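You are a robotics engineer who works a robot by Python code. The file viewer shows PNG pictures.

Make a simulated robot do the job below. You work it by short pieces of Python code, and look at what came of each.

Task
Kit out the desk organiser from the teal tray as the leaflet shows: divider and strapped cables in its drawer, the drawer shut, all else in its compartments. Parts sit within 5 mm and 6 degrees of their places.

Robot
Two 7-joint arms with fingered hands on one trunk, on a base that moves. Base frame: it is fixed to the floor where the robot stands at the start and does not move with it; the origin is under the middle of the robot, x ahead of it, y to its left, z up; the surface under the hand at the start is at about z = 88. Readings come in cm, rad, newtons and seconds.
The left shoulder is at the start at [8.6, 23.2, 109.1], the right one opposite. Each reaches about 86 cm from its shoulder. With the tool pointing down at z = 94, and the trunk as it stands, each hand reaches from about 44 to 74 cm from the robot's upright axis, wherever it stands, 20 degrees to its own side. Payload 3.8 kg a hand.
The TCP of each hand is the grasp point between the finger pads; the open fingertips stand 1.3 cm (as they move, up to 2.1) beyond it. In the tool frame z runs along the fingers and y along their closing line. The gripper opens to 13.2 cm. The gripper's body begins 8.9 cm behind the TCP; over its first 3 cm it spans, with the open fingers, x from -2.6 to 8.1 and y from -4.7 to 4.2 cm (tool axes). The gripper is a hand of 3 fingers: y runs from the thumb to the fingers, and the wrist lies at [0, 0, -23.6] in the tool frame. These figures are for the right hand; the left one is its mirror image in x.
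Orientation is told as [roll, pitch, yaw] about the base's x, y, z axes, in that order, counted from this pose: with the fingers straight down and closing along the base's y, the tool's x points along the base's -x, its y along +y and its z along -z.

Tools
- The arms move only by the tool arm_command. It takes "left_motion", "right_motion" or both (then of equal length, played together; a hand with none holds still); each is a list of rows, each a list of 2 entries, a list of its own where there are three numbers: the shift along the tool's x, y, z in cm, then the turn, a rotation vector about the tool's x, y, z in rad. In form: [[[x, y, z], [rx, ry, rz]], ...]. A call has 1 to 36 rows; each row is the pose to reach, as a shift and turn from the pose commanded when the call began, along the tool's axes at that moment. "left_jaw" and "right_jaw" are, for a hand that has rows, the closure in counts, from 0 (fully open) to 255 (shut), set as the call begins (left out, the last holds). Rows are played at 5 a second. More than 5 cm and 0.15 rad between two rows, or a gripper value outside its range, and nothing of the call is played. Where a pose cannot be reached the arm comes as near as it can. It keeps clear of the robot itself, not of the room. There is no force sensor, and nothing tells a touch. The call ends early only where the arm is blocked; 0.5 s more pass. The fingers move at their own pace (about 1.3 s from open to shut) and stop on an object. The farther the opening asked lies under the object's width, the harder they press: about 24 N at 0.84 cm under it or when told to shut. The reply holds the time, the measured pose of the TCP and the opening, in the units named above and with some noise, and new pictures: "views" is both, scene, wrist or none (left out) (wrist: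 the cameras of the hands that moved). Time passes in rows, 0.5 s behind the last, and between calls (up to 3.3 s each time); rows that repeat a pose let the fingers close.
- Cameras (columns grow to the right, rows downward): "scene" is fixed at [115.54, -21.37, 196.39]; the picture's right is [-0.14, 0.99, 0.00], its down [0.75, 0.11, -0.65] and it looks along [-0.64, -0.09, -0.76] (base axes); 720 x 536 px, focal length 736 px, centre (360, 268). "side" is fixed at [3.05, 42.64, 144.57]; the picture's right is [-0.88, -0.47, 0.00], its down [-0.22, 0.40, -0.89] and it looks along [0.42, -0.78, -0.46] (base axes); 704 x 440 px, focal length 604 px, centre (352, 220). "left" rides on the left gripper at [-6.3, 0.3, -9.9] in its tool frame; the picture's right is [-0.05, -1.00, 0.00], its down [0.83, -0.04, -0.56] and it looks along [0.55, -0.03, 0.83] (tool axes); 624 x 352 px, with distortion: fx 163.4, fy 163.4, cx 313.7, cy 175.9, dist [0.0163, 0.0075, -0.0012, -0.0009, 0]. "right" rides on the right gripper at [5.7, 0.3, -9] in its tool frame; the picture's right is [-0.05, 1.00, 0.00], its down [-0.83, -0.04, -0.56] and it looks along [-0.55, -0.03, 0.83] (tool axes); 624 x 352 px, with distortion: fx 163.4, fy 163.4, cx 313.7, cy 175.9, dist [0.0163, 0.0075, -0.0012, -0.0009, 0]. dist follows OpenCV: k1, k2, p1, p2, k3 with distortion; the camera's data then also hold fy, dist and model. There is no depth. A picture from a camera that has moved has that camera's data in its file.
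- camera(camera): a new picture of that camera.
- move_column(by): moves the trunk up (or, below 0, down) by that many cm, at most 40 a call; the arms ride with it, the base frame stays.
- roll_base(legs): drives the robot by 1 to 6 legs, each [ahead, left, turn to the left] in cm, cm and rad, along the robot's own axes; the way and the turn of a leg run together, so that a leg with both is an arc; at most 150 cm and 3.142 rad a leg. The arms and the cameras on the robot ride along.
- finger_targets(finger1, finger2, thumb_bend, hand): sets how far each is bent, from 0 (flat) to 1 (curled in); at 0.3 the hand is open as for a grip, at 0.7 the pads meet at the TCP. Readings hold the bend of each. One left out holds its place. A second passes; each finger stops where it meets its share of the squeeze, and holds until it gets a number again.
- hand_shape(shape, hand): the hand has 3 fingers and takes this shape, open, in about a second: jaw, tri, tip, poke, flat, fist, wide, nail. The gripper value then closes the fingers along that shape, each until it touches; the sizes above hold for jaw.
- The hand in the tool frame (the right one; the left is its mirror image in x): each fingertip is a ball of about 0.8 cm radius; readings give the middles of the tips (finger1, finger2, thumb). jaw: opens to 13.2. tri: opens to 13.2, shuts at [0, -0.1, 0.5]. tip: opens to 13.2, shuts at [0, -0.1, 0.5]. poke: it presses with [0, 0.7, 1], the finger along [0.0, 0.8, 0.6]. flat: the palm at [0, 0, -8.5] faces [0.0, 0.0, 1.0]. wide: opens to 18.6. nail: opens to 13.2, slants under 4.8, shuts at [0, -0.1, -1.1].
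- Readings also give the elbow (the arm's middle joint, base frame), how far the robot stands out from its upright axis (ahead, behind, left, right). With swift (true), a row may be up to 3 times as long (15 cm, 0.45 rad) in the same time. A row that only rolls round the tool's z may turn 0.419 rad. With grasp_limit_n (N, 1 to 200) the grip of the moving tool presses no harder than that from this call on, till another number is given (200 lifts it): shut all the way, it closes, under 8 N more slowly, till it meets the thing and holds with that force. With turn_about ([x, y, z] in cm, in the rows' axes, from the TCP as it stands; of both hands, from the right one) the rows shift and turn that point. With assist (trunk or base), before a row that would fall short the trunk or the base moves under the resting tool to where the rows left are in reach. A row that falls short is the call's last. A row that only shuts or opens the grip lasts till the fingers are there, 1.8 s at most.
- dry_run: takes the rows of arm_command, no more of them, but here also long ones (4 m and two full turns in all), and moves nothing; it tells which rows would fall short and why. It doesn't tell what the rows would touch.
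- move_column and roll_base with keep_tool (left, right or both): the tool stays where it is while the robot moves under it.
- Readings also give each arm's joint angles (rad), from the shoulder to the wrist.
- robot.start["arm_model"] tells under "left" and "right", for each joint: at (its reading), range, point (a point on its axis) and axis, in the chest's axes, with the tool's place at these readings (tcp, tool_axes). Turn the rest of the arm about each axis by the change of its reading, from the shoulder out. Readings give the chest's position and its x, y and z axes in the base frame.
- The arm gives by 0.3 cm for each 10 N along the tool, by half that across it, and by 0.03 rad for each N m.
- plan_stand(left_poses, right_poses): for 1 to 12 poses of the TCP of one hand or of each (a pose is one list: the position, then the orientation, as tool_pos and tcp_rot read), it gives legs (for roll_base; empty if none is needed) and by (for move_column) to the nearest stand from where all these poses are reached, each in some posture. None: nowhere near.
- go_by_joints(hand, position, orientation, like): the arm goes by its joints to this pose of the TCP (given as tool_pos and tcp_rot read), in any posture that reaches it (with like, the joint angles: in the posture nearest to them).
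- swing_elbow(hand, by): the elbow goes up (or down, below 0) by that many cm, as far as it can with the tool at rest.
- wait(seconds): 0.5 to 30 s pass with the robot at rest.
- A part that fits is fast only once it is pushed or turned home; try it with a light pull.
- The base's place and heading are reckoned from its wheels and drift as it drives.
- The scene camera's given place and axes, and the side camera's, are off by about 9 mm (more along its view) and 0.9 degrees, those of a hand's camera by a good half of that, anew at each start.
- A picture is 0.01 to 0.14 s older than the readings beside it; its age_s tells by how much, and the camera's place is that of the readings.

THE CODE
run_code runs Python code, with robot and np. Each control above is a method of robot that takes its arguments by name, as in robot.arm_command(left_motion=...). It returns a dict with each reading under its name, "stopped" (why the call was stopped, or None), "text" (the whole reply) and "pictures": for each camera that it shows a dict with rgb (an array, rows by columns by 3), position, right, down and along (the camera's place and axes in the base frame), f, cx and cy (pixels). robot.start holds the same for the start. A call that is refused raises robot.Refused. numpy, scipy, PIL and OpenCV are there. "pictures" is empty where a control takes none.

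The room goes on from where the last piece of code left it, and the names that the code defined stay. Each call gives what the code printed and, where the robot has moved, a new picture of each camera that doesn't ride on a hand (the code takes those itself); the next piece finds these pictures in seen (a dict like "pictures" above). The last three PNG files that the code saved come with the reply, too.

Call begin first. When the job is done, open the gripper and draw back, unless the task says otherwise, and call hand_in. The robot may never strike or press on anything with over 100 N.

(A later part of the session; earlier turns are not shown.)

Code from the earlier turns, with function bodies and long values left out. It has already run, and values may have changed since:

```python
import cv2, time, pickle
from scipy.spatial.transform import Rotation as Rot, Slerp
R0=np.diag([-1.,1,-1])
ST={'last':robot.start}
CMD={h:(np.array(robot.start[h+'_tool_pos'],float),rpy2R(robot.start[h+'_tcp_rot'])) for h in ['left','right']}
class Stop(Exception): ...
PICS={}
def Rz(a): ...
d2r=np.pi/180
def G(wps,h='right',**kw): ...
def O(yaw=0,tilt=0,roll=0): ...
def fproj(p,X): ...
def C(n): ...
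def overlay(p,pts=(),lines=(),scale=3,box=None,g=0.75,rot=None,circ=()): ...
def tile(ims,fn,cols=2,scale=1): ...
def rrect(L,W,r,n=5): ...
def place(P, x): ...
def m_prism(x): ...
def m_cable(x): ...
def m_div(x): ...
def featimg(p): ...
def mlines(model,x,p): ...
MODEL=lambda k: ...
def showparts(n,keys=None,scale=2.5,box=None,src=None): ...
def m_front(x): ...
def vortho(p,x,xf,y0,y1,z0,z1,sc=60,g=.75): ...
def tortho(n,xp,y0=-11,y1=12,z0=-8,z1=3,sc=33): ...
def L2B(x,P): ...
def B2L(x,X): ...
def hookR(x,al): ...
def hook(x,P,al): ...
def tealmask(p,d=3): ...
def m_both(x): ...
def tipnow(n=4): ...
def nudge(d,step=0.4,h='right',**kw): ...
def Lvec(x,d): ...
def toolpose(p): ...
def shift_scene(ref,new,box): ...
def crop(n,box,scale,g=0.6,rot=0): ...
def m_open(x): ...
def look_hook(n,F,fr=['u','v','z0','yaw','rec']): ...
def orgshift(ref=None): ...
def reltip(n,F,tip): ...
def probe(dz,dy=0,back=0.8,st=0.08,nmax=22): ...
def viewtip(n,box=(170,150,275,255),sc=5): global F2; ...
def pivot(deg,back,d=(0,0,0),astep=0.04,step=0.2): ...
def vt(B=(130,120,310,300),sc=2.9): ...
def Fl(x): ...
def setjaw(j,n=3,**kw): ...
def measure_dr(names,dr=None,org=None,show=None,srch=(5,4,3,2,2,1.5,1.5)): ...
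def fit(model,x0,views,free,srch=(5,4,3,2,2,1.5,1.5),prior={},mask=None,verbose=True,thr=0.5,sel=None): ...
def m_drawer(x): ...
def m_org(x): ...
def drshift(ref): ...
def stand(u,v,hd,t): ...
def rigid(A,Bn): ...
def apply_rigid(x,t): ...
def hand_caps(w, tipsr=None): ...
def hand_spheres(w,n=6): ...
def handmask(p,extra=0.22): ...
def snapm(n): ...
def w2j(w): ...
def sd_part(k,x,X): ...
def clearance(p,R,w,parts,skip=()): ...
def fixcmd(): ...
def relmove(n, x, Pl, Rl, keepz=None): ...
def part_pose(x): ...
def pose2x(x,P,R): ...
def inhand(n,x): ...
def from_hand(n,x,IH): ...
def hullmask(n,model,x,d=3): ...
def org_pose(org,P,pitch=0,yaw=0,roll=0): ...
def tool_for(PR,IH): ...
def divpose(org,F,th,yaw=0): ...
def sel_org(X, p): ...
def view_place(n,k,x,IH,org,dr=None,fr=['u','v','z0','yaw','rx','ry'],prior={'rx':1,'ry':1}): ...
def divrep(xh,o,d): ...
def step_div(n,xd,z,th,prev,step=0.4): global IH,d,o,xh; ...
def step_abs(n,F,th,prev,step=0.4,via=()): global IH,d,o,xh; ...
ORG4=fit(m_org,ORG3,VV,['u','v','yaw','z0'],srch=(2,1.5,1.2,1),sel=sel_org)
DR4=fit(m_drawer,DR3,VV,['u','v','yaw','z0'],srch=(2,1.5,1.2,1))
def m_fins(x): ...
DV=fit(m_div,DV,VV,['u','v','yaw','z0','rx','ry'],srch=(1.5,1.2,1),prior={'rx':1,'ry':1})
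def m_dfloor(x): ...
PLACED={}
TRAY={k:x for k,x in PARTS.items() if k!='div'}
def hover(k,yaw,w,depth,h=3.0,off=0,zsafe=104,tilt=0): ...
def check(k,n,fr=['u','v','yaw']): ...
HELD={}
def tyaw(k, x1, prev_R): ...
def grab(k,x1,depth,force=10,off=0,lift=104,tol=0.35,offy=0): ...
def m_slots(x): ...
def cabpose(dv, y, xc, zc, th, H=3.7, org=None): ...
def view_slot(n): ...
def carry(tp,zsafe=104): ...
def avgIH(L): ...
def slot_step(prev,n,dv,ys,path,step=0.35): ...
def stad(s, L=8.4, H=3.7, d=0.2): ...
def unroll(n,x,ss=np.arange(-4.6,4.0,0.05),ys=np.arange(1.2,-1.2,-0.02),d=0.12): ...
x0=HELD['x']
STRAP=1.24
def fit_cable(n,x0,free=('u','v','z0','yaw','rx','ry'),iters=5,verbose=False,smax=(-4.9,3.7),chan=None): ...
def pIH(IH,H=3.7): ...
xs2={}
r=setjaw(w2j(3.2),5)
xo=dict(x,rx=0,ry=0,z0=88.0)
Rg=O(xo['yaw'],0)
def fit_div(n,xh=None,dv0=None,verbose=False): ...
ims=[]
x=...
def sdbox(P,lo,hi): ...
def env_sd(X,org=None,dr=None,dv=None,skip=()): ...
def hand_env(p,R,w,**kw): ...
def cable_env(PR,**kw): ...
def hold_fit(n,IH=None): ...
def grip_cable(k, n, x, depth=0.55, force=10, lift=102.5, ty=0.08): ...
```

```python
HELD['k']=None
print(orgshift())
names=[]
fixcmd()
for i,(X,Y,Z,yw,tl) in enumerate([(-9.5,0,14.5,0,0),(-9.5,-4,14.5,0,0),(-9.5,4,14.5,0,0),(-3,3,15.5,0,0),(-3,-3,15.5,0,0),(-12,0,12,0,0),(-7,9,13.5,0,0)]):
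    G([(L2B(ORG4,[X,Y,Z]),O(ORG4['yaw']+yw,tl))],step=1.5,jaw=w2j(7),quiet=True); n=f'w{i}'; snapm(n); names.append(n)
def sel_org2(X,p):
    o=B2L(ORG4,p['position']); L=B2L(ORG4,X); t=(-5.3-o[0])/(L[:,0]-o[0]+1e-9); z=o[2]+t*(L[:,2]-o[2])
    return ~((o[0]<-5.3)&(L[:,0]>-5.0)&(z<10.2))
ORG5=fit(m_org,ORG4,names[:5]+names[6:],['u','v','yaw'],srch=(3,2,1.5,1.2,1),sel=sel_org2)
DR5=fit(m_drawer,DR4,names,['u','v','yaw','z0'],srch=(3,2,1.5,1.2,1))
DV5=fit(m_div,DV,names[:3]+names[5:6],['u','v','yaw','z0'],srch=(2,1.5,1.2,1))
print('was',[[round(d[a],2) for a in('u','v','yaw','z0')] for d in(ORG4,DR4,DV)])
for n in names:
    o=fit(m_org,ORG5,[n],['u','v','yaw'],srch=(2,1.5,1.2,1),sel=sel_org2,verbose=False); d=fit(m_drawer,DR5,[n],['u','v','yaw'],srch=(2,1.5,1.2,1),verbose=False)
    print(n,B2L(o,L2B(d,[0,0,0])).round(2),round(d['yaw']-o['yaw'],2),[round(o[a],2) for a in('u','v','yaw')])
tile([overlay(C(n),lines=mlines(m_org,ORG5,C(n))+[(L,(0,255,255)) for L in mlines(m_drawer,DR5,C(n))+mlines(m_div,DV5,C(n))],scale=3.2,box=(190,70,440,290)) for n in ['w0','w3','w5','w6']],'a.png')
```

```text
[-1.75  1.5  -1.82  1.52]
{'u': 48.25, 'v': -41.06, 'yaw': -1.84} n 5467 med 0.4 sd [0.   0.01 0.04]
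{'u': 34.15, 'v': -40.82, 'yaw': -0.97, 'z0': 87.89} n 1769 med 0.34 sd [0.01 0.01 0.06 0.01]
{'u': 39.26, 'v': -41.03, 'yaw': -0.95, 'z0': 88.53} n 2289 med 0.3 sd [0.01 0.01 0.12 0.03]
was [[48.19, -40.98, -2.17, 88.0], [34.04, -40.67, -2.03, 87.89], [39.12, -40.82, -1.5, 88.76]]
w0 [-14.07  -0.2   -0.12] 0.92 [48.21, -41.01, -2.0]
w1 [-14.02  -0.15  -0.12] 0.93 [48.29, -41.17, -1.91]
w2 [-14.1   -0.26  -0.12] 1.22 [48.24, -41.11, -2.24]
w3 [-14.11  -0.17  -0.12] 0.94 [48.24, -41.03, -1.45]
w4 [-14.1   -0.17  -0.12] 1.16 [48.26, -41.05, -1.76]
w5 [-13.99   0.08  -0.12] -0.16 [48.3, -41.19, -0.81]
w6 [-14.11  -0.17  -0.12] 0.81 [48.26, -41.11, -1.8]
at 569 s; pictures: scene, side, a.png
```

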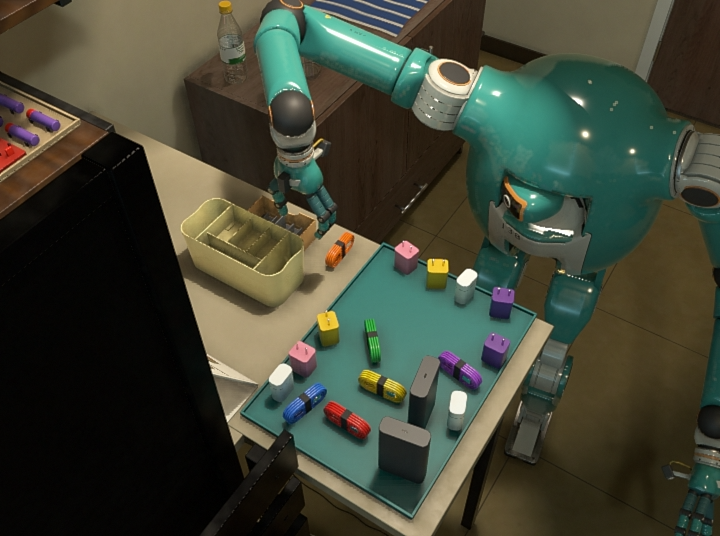

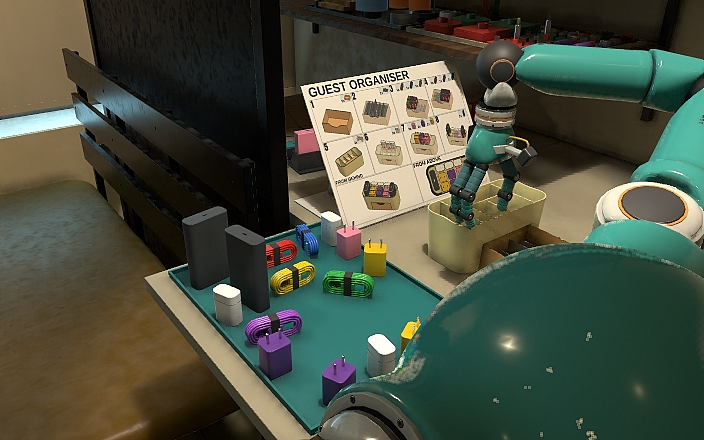

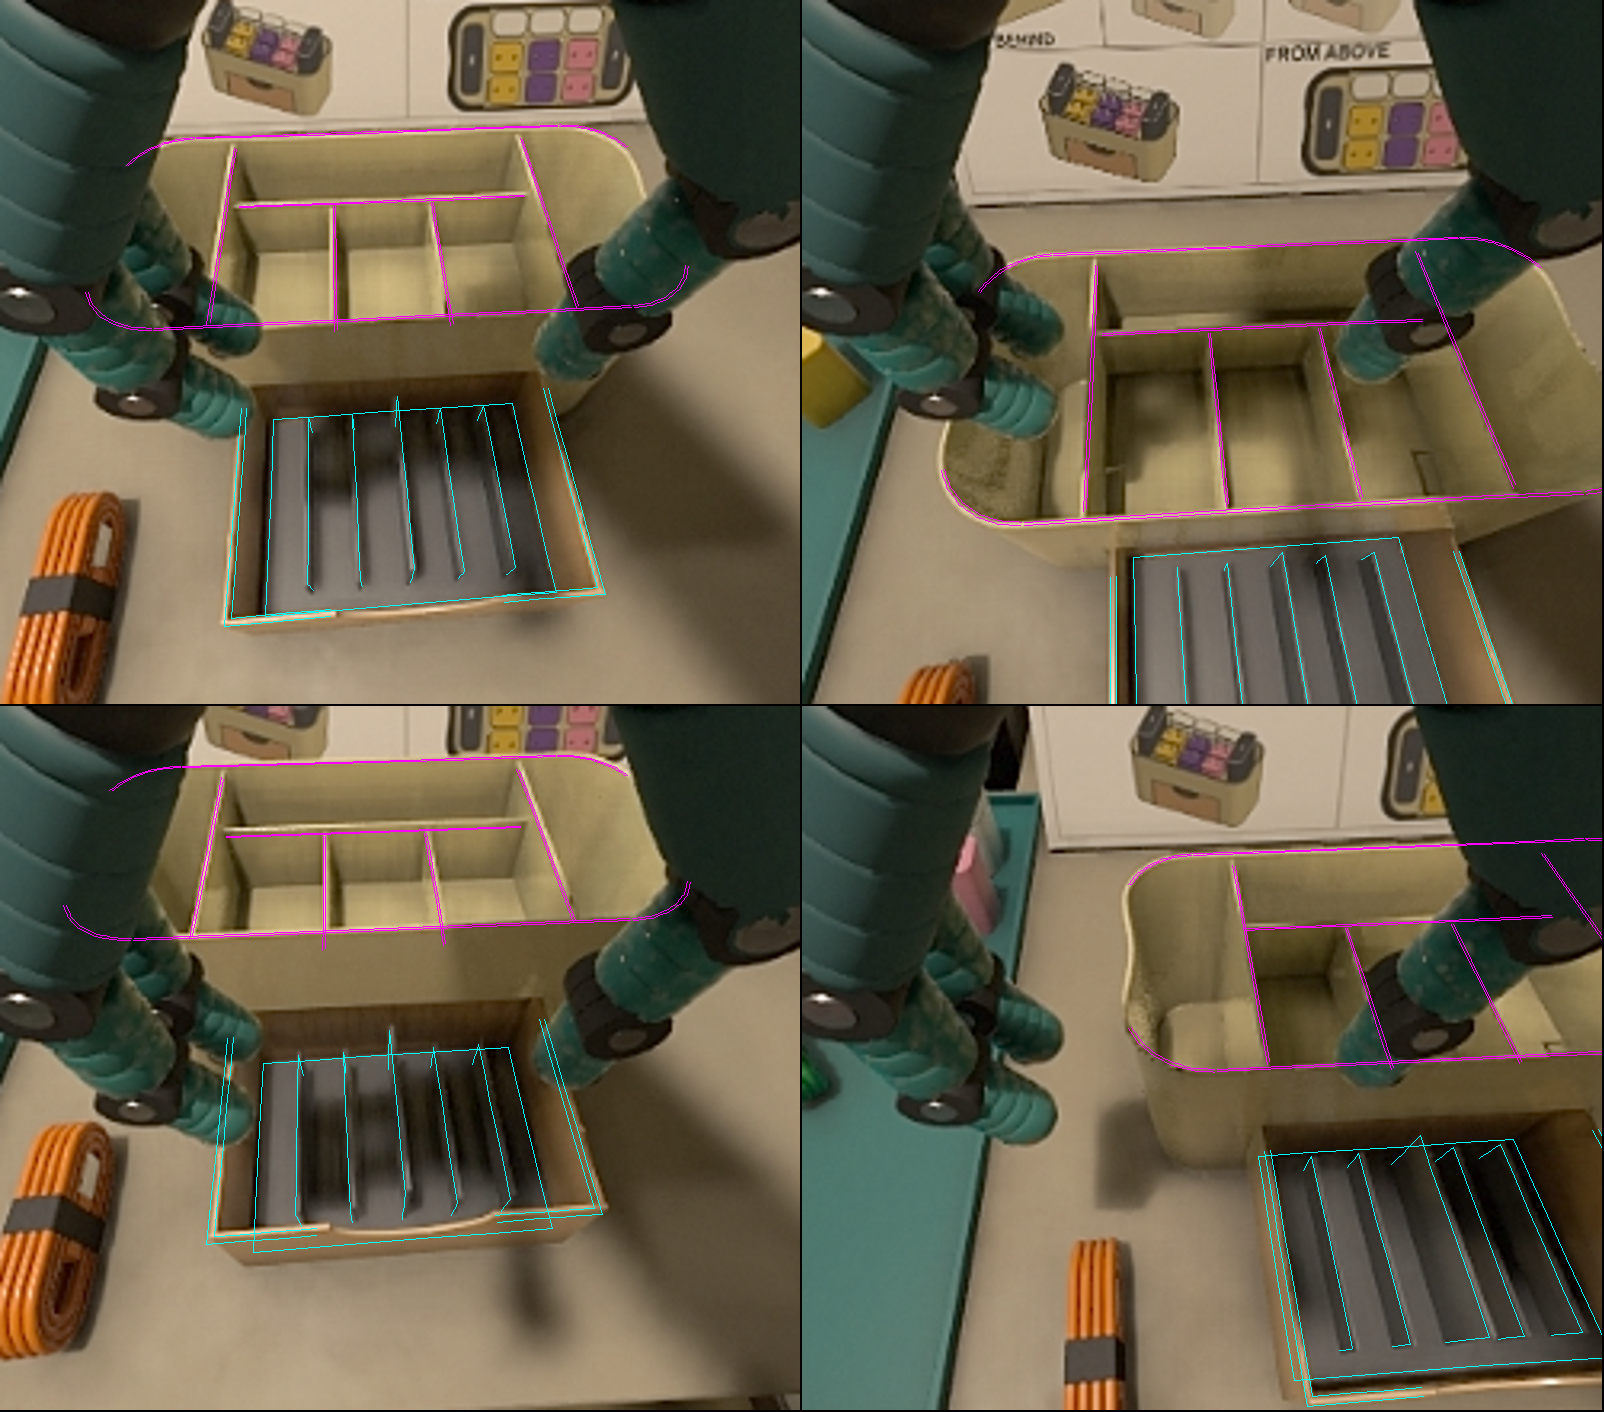

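```python
ORG_old,DR_old,DV_old=ORG4,DR4,DV
DV5=fit(m_slots,dict(DV5,z0=88.74,u=39.22),names[:3]+names[5:],['u','v','yaw','z0'],srch=(2,1.5,1.2,1),prior={'u':0.05,'z0':0.05})
ORG4,DR4,DV=ORG5,DR5,DV5
print(B2L(DR4,L2B(DV,[0,0,0])),B2L(ORG4,L2B(DV,[0,0,0])))
TRAY['c_orange']=dict(L=8.4,W=1.64,H=3.7,z0=88.0,u=36.1,v=-27.4,yaw=0.6)
def grip_cable(k,depth=0.55,force=10,lift=102.5,ty=0.08):
    # the open hand hovers over the cable TRAY[k], seen in picture k+'_h'
    n=k+'_h'; x=dict(TRAY[k]); Rg=O(tyaw(k,x,CMD['right'][1]),0)
    Pg=L2B(x,[0,0,3.7-depth+0.47]); w=relmove(n,None,Pg,Rg); assert np.linalg.norm(w[0]-CMD['right'][0])<4.5
    G([(w[0]+[0,0,1.6],w[1]),(w[0]+[0,0,0.15],w[1])],step=0.6,quiet=True)
    x['yaw']=tyaw(k,x,CMD['right'][1])
    for i in range(4):
        n=k+f'_g{i}'; snapm(n); x=fit_cable(n,dict(x,rx=0,ry=0,z0=TRAY[k]['z0']))
        IH=inhand(n,x); top=IH[0]+IH[1]@[0,0,3.7]; e=top-[0,ty,0.47-depth]; yw=Rot.from_matrix(R0@IH[1]).as_rotvec()[2]/d2r
        zk=toolpose(n)[0][2]-(TRAY[k]['z0']+3.7); e[2]=0.5*(e[2]+zk-(0.47-depth))
        print('   top in hand',top.round(2),'yaw',round(yw,1),'e',e.round(2),'res',round(x['_res'],3))
        if np.abs(e).max()>0.7 or abs(yw)>5 or x['_res']>0.015:
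            overlay(C(n),lines=mlines(m_cable,x,C(n)),scale=3,box=(200,90,430,330)).save('a.png'); raise Stop('not where expected')
        if (abs(e[0])<0.25 and abs(e[1])<0.1 and abs(e[2])<0.12 and abs(yw)<1.5) or i==3: break
        p,R=CMD['right']; G([(p+R@e,Rz(yw*d2r)@R)],step=0.3,quiet=True)
    HELD.update(k=k,x=x,IH=IH,IHg=IH)
    r=setjaw(255,7,grasp_limit_n=force); print('width',r['right_gripper_width'])
    if not 1.2<r['right_gripper_width']<1.9: raise Stop('bad width')
    nudge([0,0,1.2],0.4); x1,IH1=hold_fit(k+'_l0'); print('   before',pIH(IH)); print('   lifted',pIH(IH1))
    nudge([0,0,lift-CMD['right'][0][2]],1.5); x2,IH2=hold_fit(k+'_l',IH1); print('   high  ',pIH(IH2),'w',ST['last']['right_gripper_width'])
    HELD['IH']=avgIH([IH1,IH2])
    return [overlay(C(m),lines=mlines(m_cable,y,C(m)),scale=3,box=(200,90,430,330)) for m,y in[(n,x),(k+'_l',x2)]]
xo,im=hover('c_orange',0.6,3.6,0.55,zsafe=102); im.save('a.png')
```

```text
{'u': 39.22, 'v': -41.09, 'yaw': -0.51, 'z0': 88.69} n 2053 med 0.31 sd [0.05 0.01 0.14 0.02]
[ 5.07 -0.18  0.8 ] [-9.02 -0.32  0.69]
clearance {'pink1': 4.97, 'yellow1': 11.29, 'c_green': 13.79}
{'u': 36.21, 'v': -27.64, 'yaw': 0.19} n 192 med 0.14 sd [0.03 0.01 0.25]
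c_orange moved by [0.11, -0.24, -0.41] tcp in part [0.14 0.18 6.47] 2  -0.02 -0.15] rot_err [-0.001, 0.001, -0.003] w 3.68 q [1.878, 1.934, -1.436, 2.436, 1.815, -1.405, -0.609] elb [-4.13, -52.96, 122.54] stopped None
at 572 s; pictures: scene, side, a.png
```

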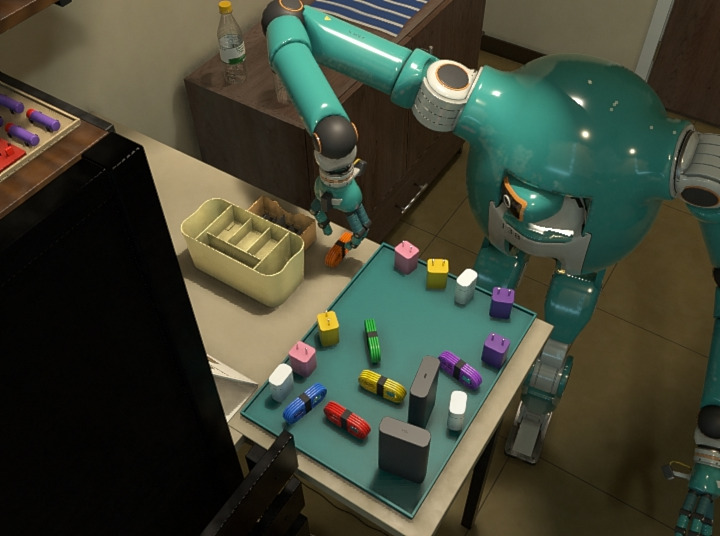

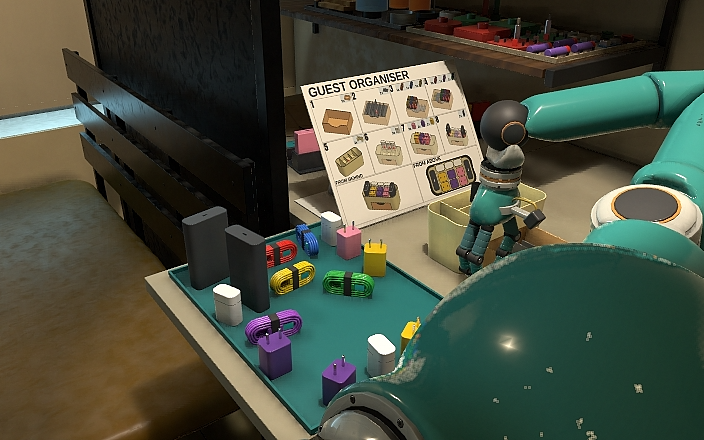

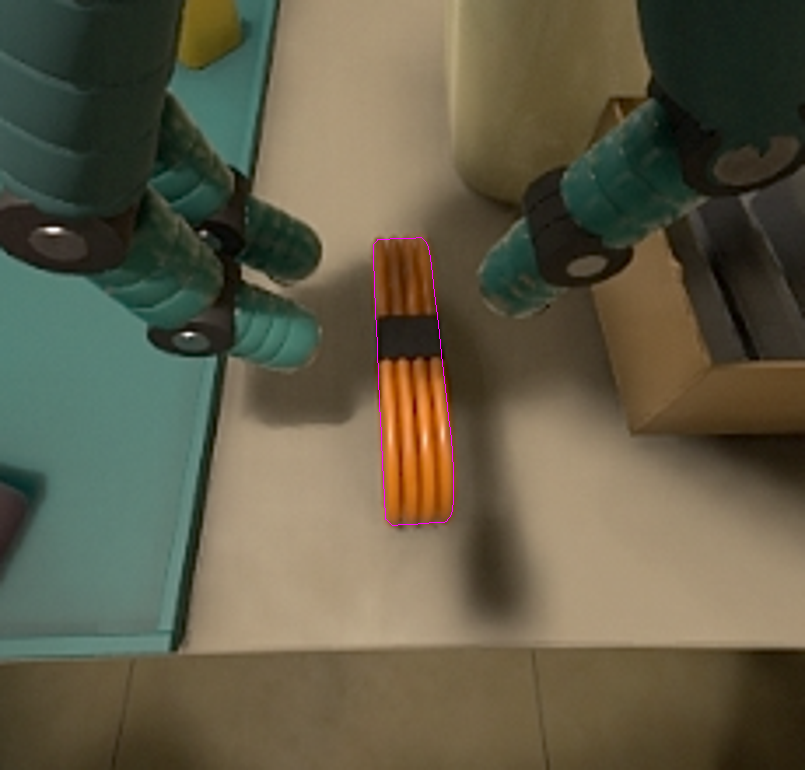

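```python
TRAY['c_orange']=xo
tile(grip_cable('c_orange'),'a.png')
for q in [(-10.1,8.2,12),(-10.05,7.0,12),(-9.95,6.4,12),(-9.85,5.8,12),(-9.75,5.2,12),(-9.55,4.6,12),(-9.3,4.1,9),(-9.15,3.75,6)]:
    PR=cabpose(DV,1.045,*q); tp=tool_for(PR,HELD['IH']); print(q,cable_env(PR),hand_env(*tp,1.5))
```

```text
top in hand [ 0.16  0.12 -0.2 ] yaw -0.1 e [ 0.16  0.04 -0.07] res 0.004
width 1.25
   before bottom [0.14 0.2  3.5 ] top [ 0.16  0.12 -0.2 ] rot [ 1.2 -0.3 -0.1]
   lifted bottom [-0.09  0.11  3.65] top [ 0.04  0.15 -0.05] rot [-0.7 -2.   1.9]
   high   bottom [-0.14  0.1   3.69] top [ 0.02  0.14 -0.  ] rot [-0.6 -2.5  2.3] w 1.24
(-10.1, 8.2, 12) {'org': 0.46, 'back': 3.0, 'front': 1.51} {'org': 2.89, 'front': 4.09, 'tall': 4.47}
(-10.05, 7.0, 12) {'org': 0.41, 'back': 2.17, 'front': 0.62} {'org': 2.84, 'front': 3.12, 'tall': 3.28}
(-9.95, 6.4, 12) {'org': 0.31, 'back': 1.77, 'front': 0.3} {'tall': 2.69, 'front': 2.73, 'org': 2.74}
(-9.85, 5.8, 12) {'org': 0.21, 'back': 1.43, 'front': 0.15} {'tall': 2.1, 'front': 2.42, 'org': 2.64}
(-9.75, 5.2, 12) {'org': 0.11, 'back': 1.18, 'front': 0.06} {'tall': 1.51, 'front': 2.2, 'org': 2.54}
(-9.55, 4.6, 12) {'org': 0.01, 'back': 0.94, 'front': 0.16} {'tall': 0.94, 'front': 2.19, 'org': 2.34}
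(-9.3, 4.1, 9) {'org': 0.04, 'back': 0.67, 'front': 0.39} {'tall': 0.49, 'low': 1.91, 'org': 2.01}
(-9.15, 3.75, 6) {'org': 0.19, 'back': 0.5, 'front': 0.52} {'tall': 0.21, 'low': 1.62, 'org': 1.77}
at 580 s; pictures: scene, side, a.png
```

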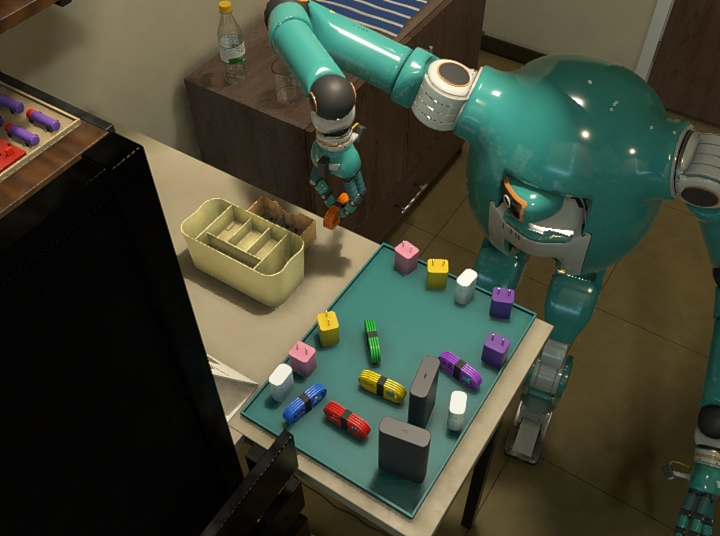

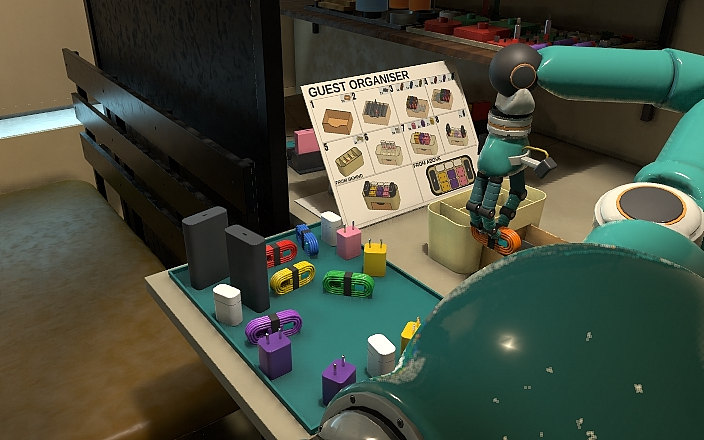

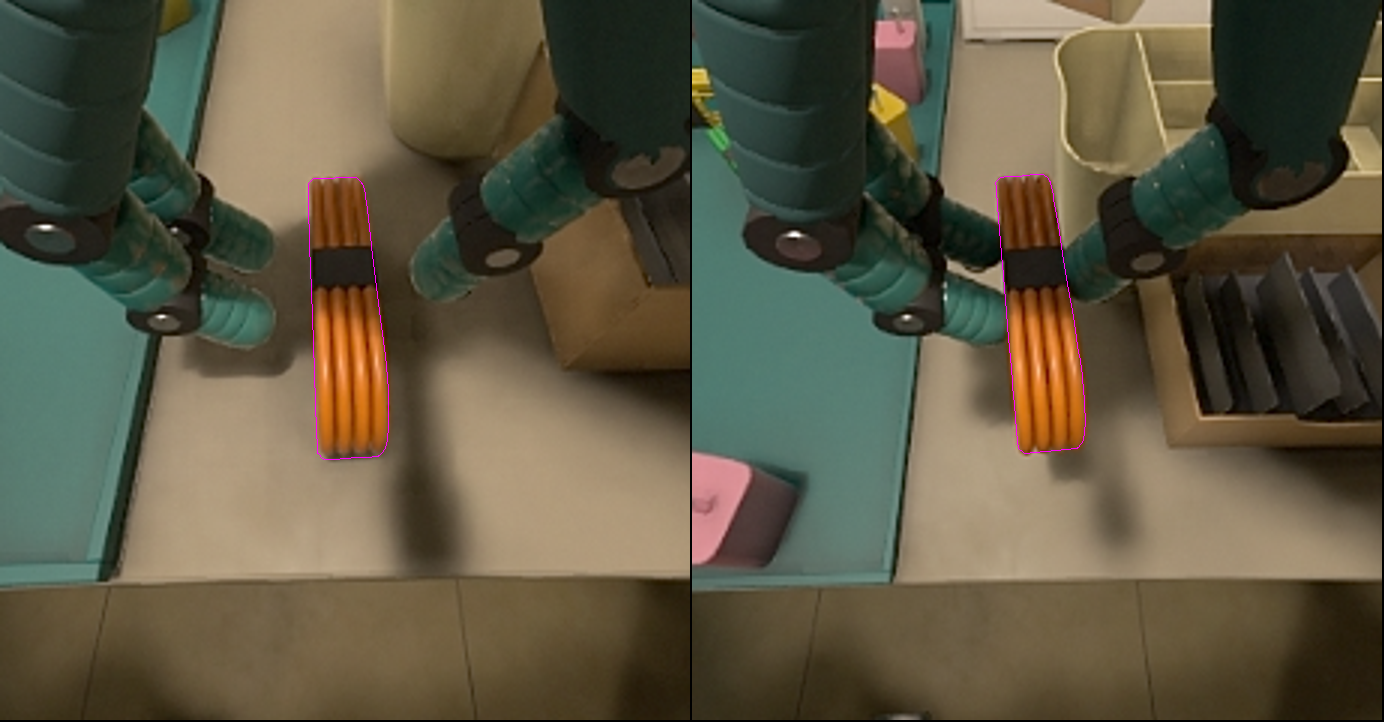

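```python
def best_x(ys,zc,th,pref=None):
    b=None
    for xc in np.arange(-10.6,-8.9,0.05):
        c=cable_env(cabpose(DV,ys,xc,zc,th)); m=min(min(c.values()),0.5)-0.01*abs(xc+9.2)
        if b is None or m>b[0]: b=(m,round(xc,2),c)
    return b[1],b[2]
for th in (-12,-18):
  for zc in (8,7,6.5,6,5.5,5,4.5,4.1,3.75):
    xc,c=best_x(1.045,zc,th); print(th,zc,xc,c,hand_env(*tool_for(cabpose(DV,1.045,xc,zc,th),HELD['IH']),1.5))
def look_slot(n,prevIH=None,show=True):
    xh,IH=hold_fit(n); dv,dr=fit_div(n,xh); ref=HELD['IH']
    e=B2L(dv,L2B(xh,[[2.35,0,0],[-2.35,0,0],[0,0,3.7]])); c=B2L(ORG4,L2B(xh,[0,0,1.85])); cd=B2L(dr,L2B(xh,[0,0,1.85]))
    dt=(IH[0]+IH[1]@[0,0,3.7])-(ref[0]+ref[1]@[0,0,3.7]); dr_=Rot.from_matrix(R0@IH[1]@(R0@ref[1]).T).as_rotvec()/d2r
    print(n,'y far/near/top',e[:,1].round(2),'z far/near',(e[:2,2]+dv['z0']-88).round(2),'| centre',c.round(2),'xd',round(cd[0]+B2L(ORG4,L2B(DR4,[0,0,0]))[0],2),'| slip',dt.round(2),dr_.round(1),'w',ST['last']['right_gripper_width'],'res',round(xh['_res'],3),'| div in dr',B2L(dr,L2B(dv,[0,0,0]))[1].round(2),round(dv['yaw']-dr['yaw'],1))
    im=overlay(C(n),lines=mlines(m_cable,xh,C(n))+[(L,(0,255,255)) for L in mlines(m_slots,dv,C(n))+mlines(m_drawer,dr,C(n))],scale=4,box=(225,110,425,265))
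    return dict(n=n,xh=xh,IH=IH,dv=dv,dr=dr,e=e,c=c,dt=dt,drot=dr_,im=im)
carry(tool_for(cabpose(DV,1.1,-10.2,8.2,-15),HELD['IH']),102.5)
L0=look_slot('o0'); tile([L0['im'],crop('o0',(225,110,425,265),4,g=0.6)],'a.png')
```

```text
-12 8 -10.15 {'org': 0.51, 'back': 2.27, 'front': 2.1} {'org': 1.92, 'tall': 4.28, 'front': 4.58}
-12 7 -10.15 {'org': 0.51, 'back': 1.79, 'front': 1.33} {'org': 1.67, 'tall': 3.29, 'front': 3.77}
-12 6.5 -10.15 {'org': 0.51, 'back': 1.64, 'front': 0.95} {'org': 1.55, 'tall': 2.8, 'front': 3.4}
-12 6 -10.15 {'org': 0.51, 'back': 1.55, 'front': 0.55} {'org': 1.42, 'tall': 2.31, 'front': 3.05}
-12 5.5 -9.9 {'org': 0.33, 'back': 1.29, 'front': 0.36} {'org': 0.98, 'tall': 1.81, 'side': 2.92}
-12 5 -9.65 {'org': 0.29, 'back': 1.04, 'front': 0.31} {'org': 0.54, 'tall': 1.32, 'side': 2.54}
-12 4.5 -9.4 {'org': 0.38, 'back': 0.79, 'front': 0.39} {'org': 0.2, 'tall': 0.85, 'low': 2.03}
-12 4.1 -9.2 {'org': 0.55, 'back': 0.59, 'front': 0.53} {'org': -0.11, 'tall': 0.48, 'low': 1.63}
-12 3.75 -9.2 {'org': 0.84, 'back': 0.59, 'front': 0.52} {'org': -0.2, 'tall': 0.19, 'low': 1.28}
-18 8 -10.1 {'org': 0.52, 'back': 2.15, 'front': 2.34} {'org': 1.52, 'tall': 4.24, 'back': 4.7}
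-18 7 -10.1 {'org': 0.52, 'back': 1.73, 'front': 1.54} {'org': 1.17, 'tall': 3.25, 'side': 3.97}
-18 6.5 -10.1 {'org': 0.52, 'back': 1.6, 'front': 1.21} {'org': 0.99, 'tall': 2.76, 'side': 3.55}
-18 6 -10.1 {'org': 0.54, 'back': 1.55, 'front': 0.8} {'org': 0.79, 'tall': 2.27, 'side': 3.14}
-18 5.5 -9.95 {'org': 0.51, 'back': 1.4, 'front': 0.52} {'org': 0.37, 'tall': 1.78, 'side': 2.75}
-18 5 -9.65 {'org': 0.46, 'back': 1.1, 'front': 0.46} {'org': -0.1, 'tall': 1.29, 'low': 2.37}
-18 4.5 -9.3 {'org': 0.52, 'back': 0.75, 'front': 0.58} {'org': -0.6, 'tall': 0.81, 'low': 1.87}
-18 4.1 -9.2 {'org': 0.78, 'back': 0.65, 'front': 0.61} {'org': -0.75, 'tall': 0.45, 'low': 1.46}
-18 3.75 -9.2 {'org': 1.08, 'back': 0.65, 'front': 0.59} {'org': -0.92, 'tall': 0.16, 'low': 1.12}
o0 y far/near/top [0.89 0.9  0.93] z far/near [5.42 6.86] | centre [-10.03   0.64   7.87] xd -10.01 | slip [-0.03 -0.   -0.01] [-0.8  1.4 -0.2] w 1.24 res 0.004 | div in dr -0.11 0.4
at 584 s; pictures: scene, side, a.png
```

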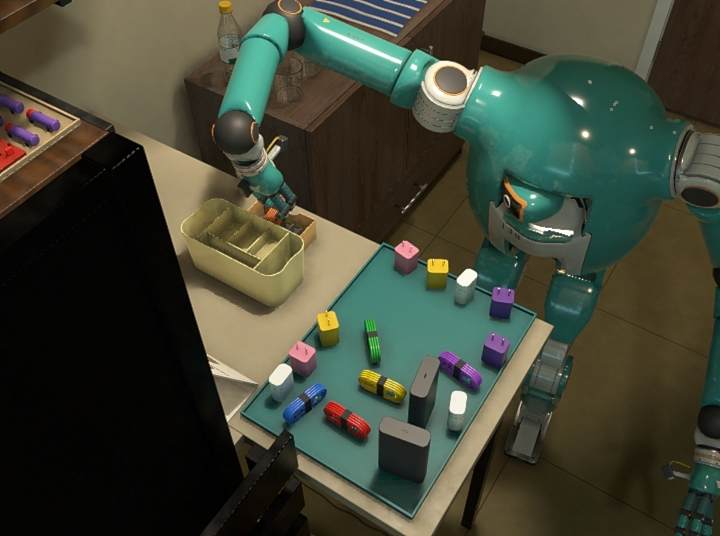

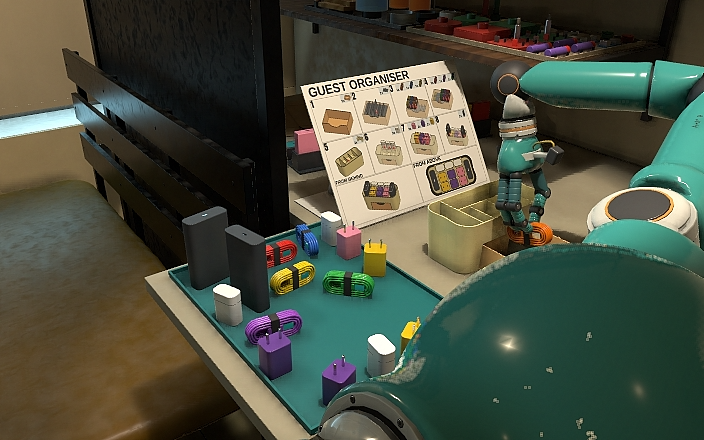

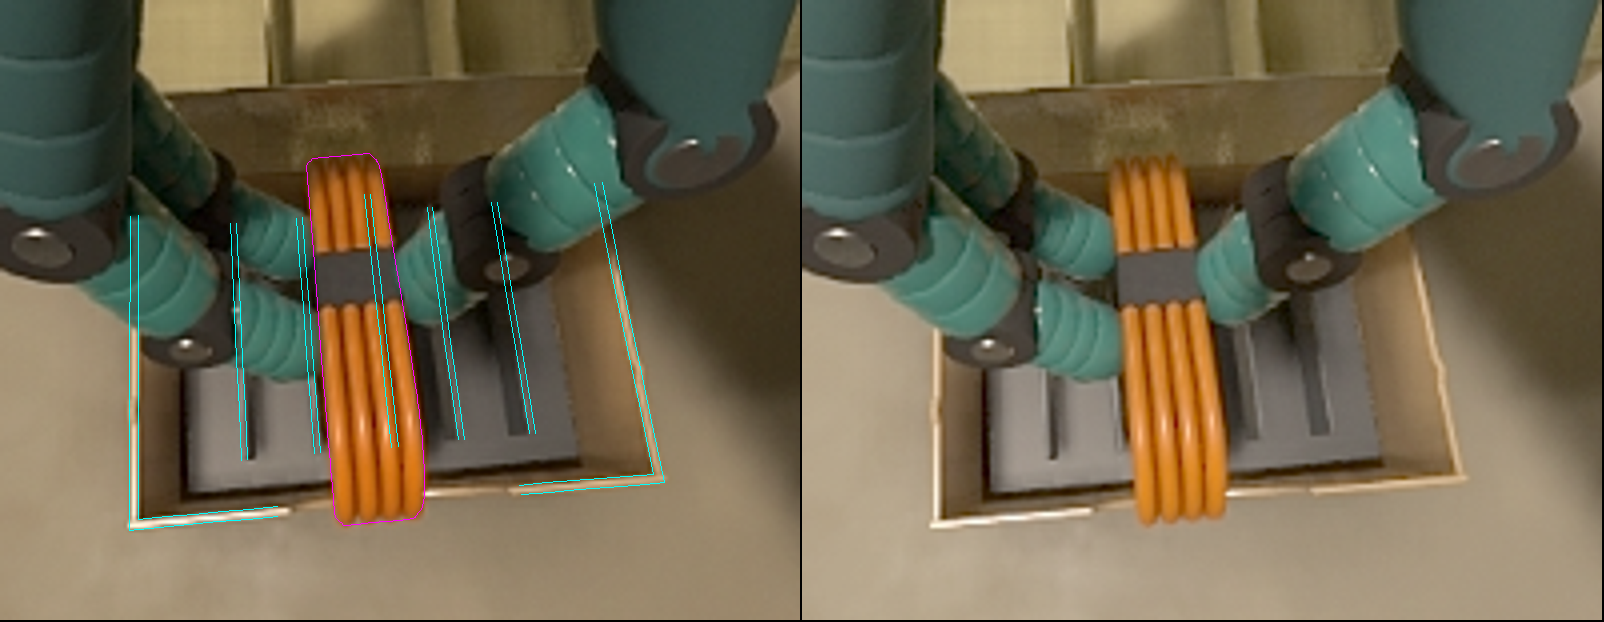

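```python
def slot_to(L,ys,q,n,step=0.3):
    # L: last look; measured-in-picture correction
    IH=avgIH([L['IH'],HELD['IH']]); IH=(np.r_[IH[0][0],L['IH'][0][1],IH[0][2]],IH[1])
    w=relmove(L['n'],None,*tool_for(cabpose(L['dv'],ys,*q),IH)); d=w[0]-CMD['right'][0]
    assert np.linalg.norm(d)<2.2 and Rot.from_matrix(w[1]@CMD['right'][1].T).magnitude()<0.2,(d,)
    G([w],step=step,astep=0.03,quiet=True); return look_slot(n)
def touched(L): return abs(L['dt'][1])>0.07 or abs(L['drot'][0])>2.8 or abs(L['drot'][1])>4 or abs(L['drot'][2])>1.2
CNT=[0]
def run_path(L,path,tag,tol=0.07):
    ims=[]
    for ys,q,crit in path:
        for rep in range(4):
            CNT[0]+=1; L=slot_to(L,ys,q,f'{tag}{CNT[0]}')
            if touched(L): print('TOUCH'); ims.append(L['im']); tile(ims[-4:],'a.png'); return L,False
            if not crit or (abs(L['e'][0,1]-ys)<tol and abs(L['e'][1,1]-ys)<tol+0.03): break
        ims.append(L['im'])
    tile(ims[-4:],'a.png'); return L,True
HELD['IH']=avgIH([HELD['IH'],L0['IH']])
L,ok=run_path(L0,[(1.22,(-10.2,7.2,-15),True),(1.2,(-10.2,6.6,-15),False),(1.15,(-10.15,6.1,-15),False),(1.06,(-10.0,5.6,-14),True)],'o')
```

```text
o1 y far/near/top [1.18 1.14 1.13] z far/near [5.11 6.32] | centre [-10.36   0.76   7.46] xd -10.34 | slip [ 0.11 -0.04 -0.3 ] [ 0.2 -1.5  0.5] w 1.29 res 0.004 | div in dr -0.09 0.5
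o2 y far/near/top [1.23 1.2  1.18] z far/near [4.09 5.64] | centre [-10.16   0.94   6.58] xd -10.22 | slip [-0.   -0.   -0.07] [0.  2.2 0.2] w 1.29 res 0.004 | div in dr 0.04 1.2
o3 y far/near/top [1.18 1.16 1.16] z far/near [3.74 5.06] | centre [-10.36   0.91   6.13] xd -10.45 | slip [ 0.05 -0.   -0.13] [0.1 0.5 0.4] w 1.29 res 0.006 | div in dr 0.02 0.5
o4 y far/near/top [1.04 1.04 1.05] z far/near [2.84 4.24] | centre [-10.     0.8    5.28] xd -9.97 | slip [-0.03 -0.01  0.  ] [-0.2  2.1  0.2] w 1.29 res 0.006 | div in dr -0.09 0.6
at 589 s; pictures: scene, side, a.png
```

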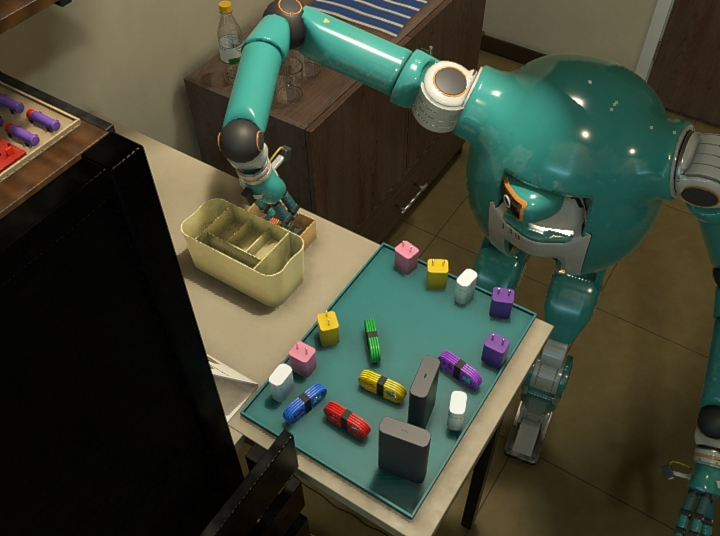

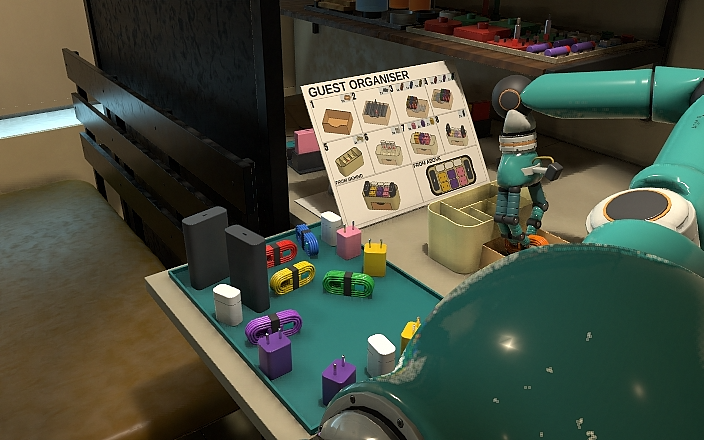

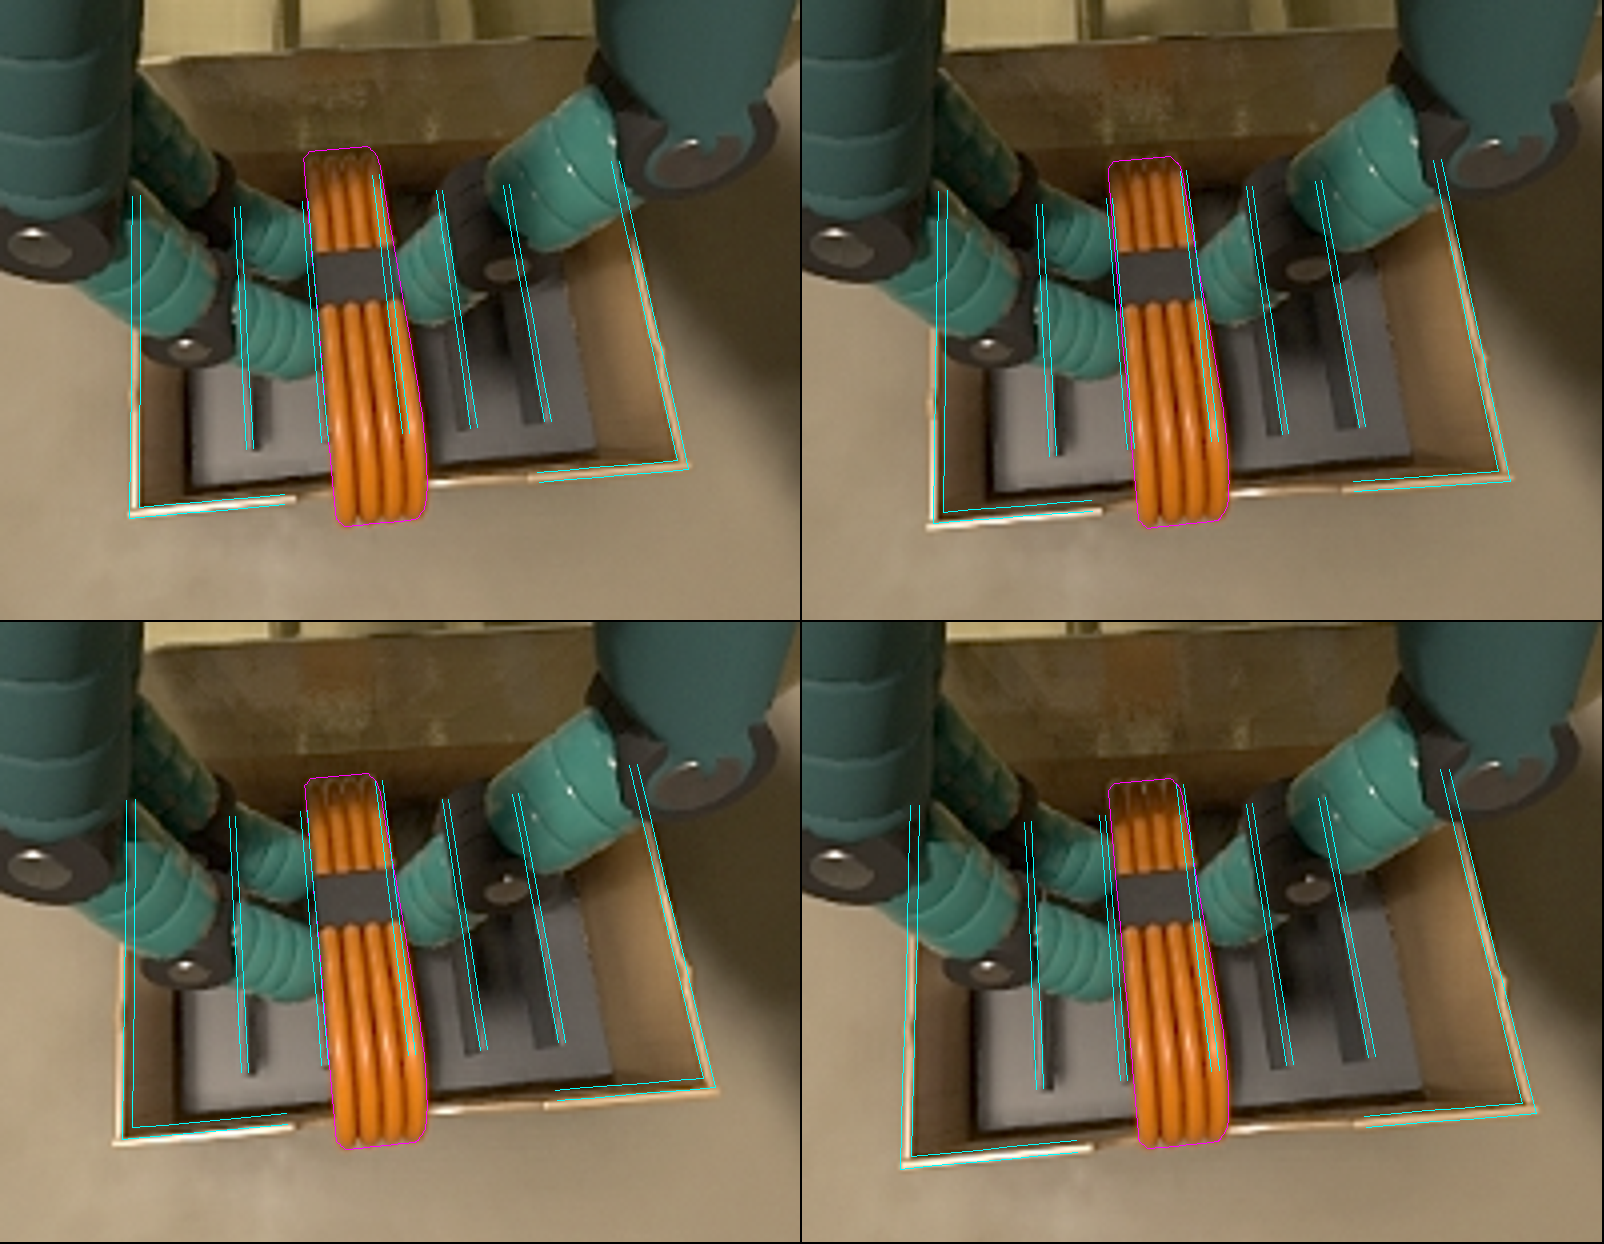

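```python
def mixIH(IHp,IHh,H=3.7):
    # lateral (y, roll, yaw) from the picture, in-plane (x, z, pitch) from the grip record
    rp=Rot.from_matrix(R0@IHp[1]).as_rotvec(); rh=Rot.from_matrix(R0@IHh[1]).as_rotvec()
    R=R0.T@Rot.from_rotvec([rp[0],rh[1],rp[2]]).as_matrix()
    tp=IHp[0]+IHp[1]@[0,0,H]; th=IHh[0]+IHh[1]@[0,0,H]
    return np.array([th[0],tp[1],th[2]])-R@[0,0,H],R
def slot_to(L,ys,q,n,step=0.3):
    IH=mixIH(avgIH([L['IH'],HELD['IH']]),HELD['IH'])
    w=relmove(L['n'],None,*tool_for(cabpose(dict(L['dv'],z0=DV['z0']),ys,*q),IH)); d=w[0]-CMD['right'][0]
    assert np.linalg.norm(d)<2.2 and Rot.from_matrix(w[1]@CMD['right'][1].T).magnitude()<0.2,(d,)
    G([w],step=step,astep=0.03,quiet=True); return look_slot(n)
def nearpix(n,x):
    # rows of the strap's near edge and of the near end, straight from the picture (touch detector)
    p=C(n); out=[]
    for loc in ([-STRAP/2,0,3.7],[STRAP/2,0,3.7]):
        uv=fproj(p,L2B(x,[[loc[0],y,loc[2]] for y in np.linspace(-.5,.5,11)]))[0]; ds=np.arange(-4,4.01,0.1)
        Q=(uv[:,None]+np.c_[0*ds,ds][None]).astype(np.float32); a=cv2.remap(p['rgb'].astype(np.float32),Q[...,0],Q[...,1],cv2.INTER_CUBIC)
        s=(a.max(2)-a.min(2)).mean(0); g=np.abs(np.gradient(s))**2; out.append(uv[:,1].mean()+(g*ds).sum()/g.sum())
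    return np.round(out,2)
def look_slot(n):
    xp,IH=hold_fit(n); ref=HELD['IH']; xh=from_hand(n,HELD['x'],mixIH(IH,ref)); dv,dr=fit_div(n,xp)
    e=B2L(dv,L2B(xh,[[2.35,0,0],[-2.35,0,0],[0,0,3.7]])); c=B2L(ORG4,L2B(xh,[0,0,1.85])); cd=B2L(dr,L2B(xh,[0,0,1.85]))
    dt=(IH[0]+IH[1]@[0,0,3.7])-(ref[0]+ref[1]@[0,0,3.7]); dr_=Rot.from_matrix(R0@IH[1]@(R0@ref[1]).T).as_rotvec()/d2r
    print(n,'y far/near/top',e[:,1].round(2),'z far/near',(L2B(xh,[[2.35,0,0],[-2.35,0,0]])[:,2]-88).round(2),'| centre',c.round(2),'xd',round(cd[0]+B2L(ORG4,L2B(DR4,[0,0,0]))[0],2),'| slip',dt.round(2),dr_.round(1),'strap',nearpix(n,xh),'w',ST['last']['right_gripper_width'],'res',round(xp['_res'],3),'| div in dr',B2L(dr,L2B(dv,[0,0,0]))[1].round(2),round(dv['yaw']-dr['yaw'],1))
    im=overlay(C(n),lines=mlines(m_cable,xh,C(n))+[(L,(0,255,255)) for L in mlines(m_slots,dv,C(n))+mlines(m_drawer,dr,C(n))],scale=4,box=(225,110,425,265))
    return dict(n=n,xh=xh,IH=IH,dv=dv,dr=dr,e=e,c=c,dt=dt,drot=dr_,im=im)
L,ok=run_path(L,[(1.045,(-9.7,5.05,-13),False),(1.045,(-9.55,4.75,-11),False),(1.045,(-9.42,4.45,-9),False),(1.045,(-9.28,4.1,-6),False)],'o')
print(hand_env(*toolpose(L['n']),1.3))
```

```text
o5 y far/near/top [1.14 1.13 1.11] z far/near [2.9  3.97] | centre [-9.57  0.88  5.24] xd -9.61 | slip [-0.01 -0.01 -0.02] [-0.   2.6  0.2] strap [165.49 179.29] w 1.29 res 0.006 | div in dr -0.04 0.5
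o6 y far/near/top [1.28 1.15 1.04] z far/near [2.47 3.37] | centre [-9.58  0.99  4.73] xd -9.65 | slip [ 0.03  0.04 -0.09] [2.2 0.8 1.7] strap [165.45 179.21] w 1.29 res 0.017 | div in dr 0.03 0.7
TOUCH
{'org': 0.55, 'tall': 0.98, 'low': 2.32}
at 592 s; pictures: scene, side, a.png
```

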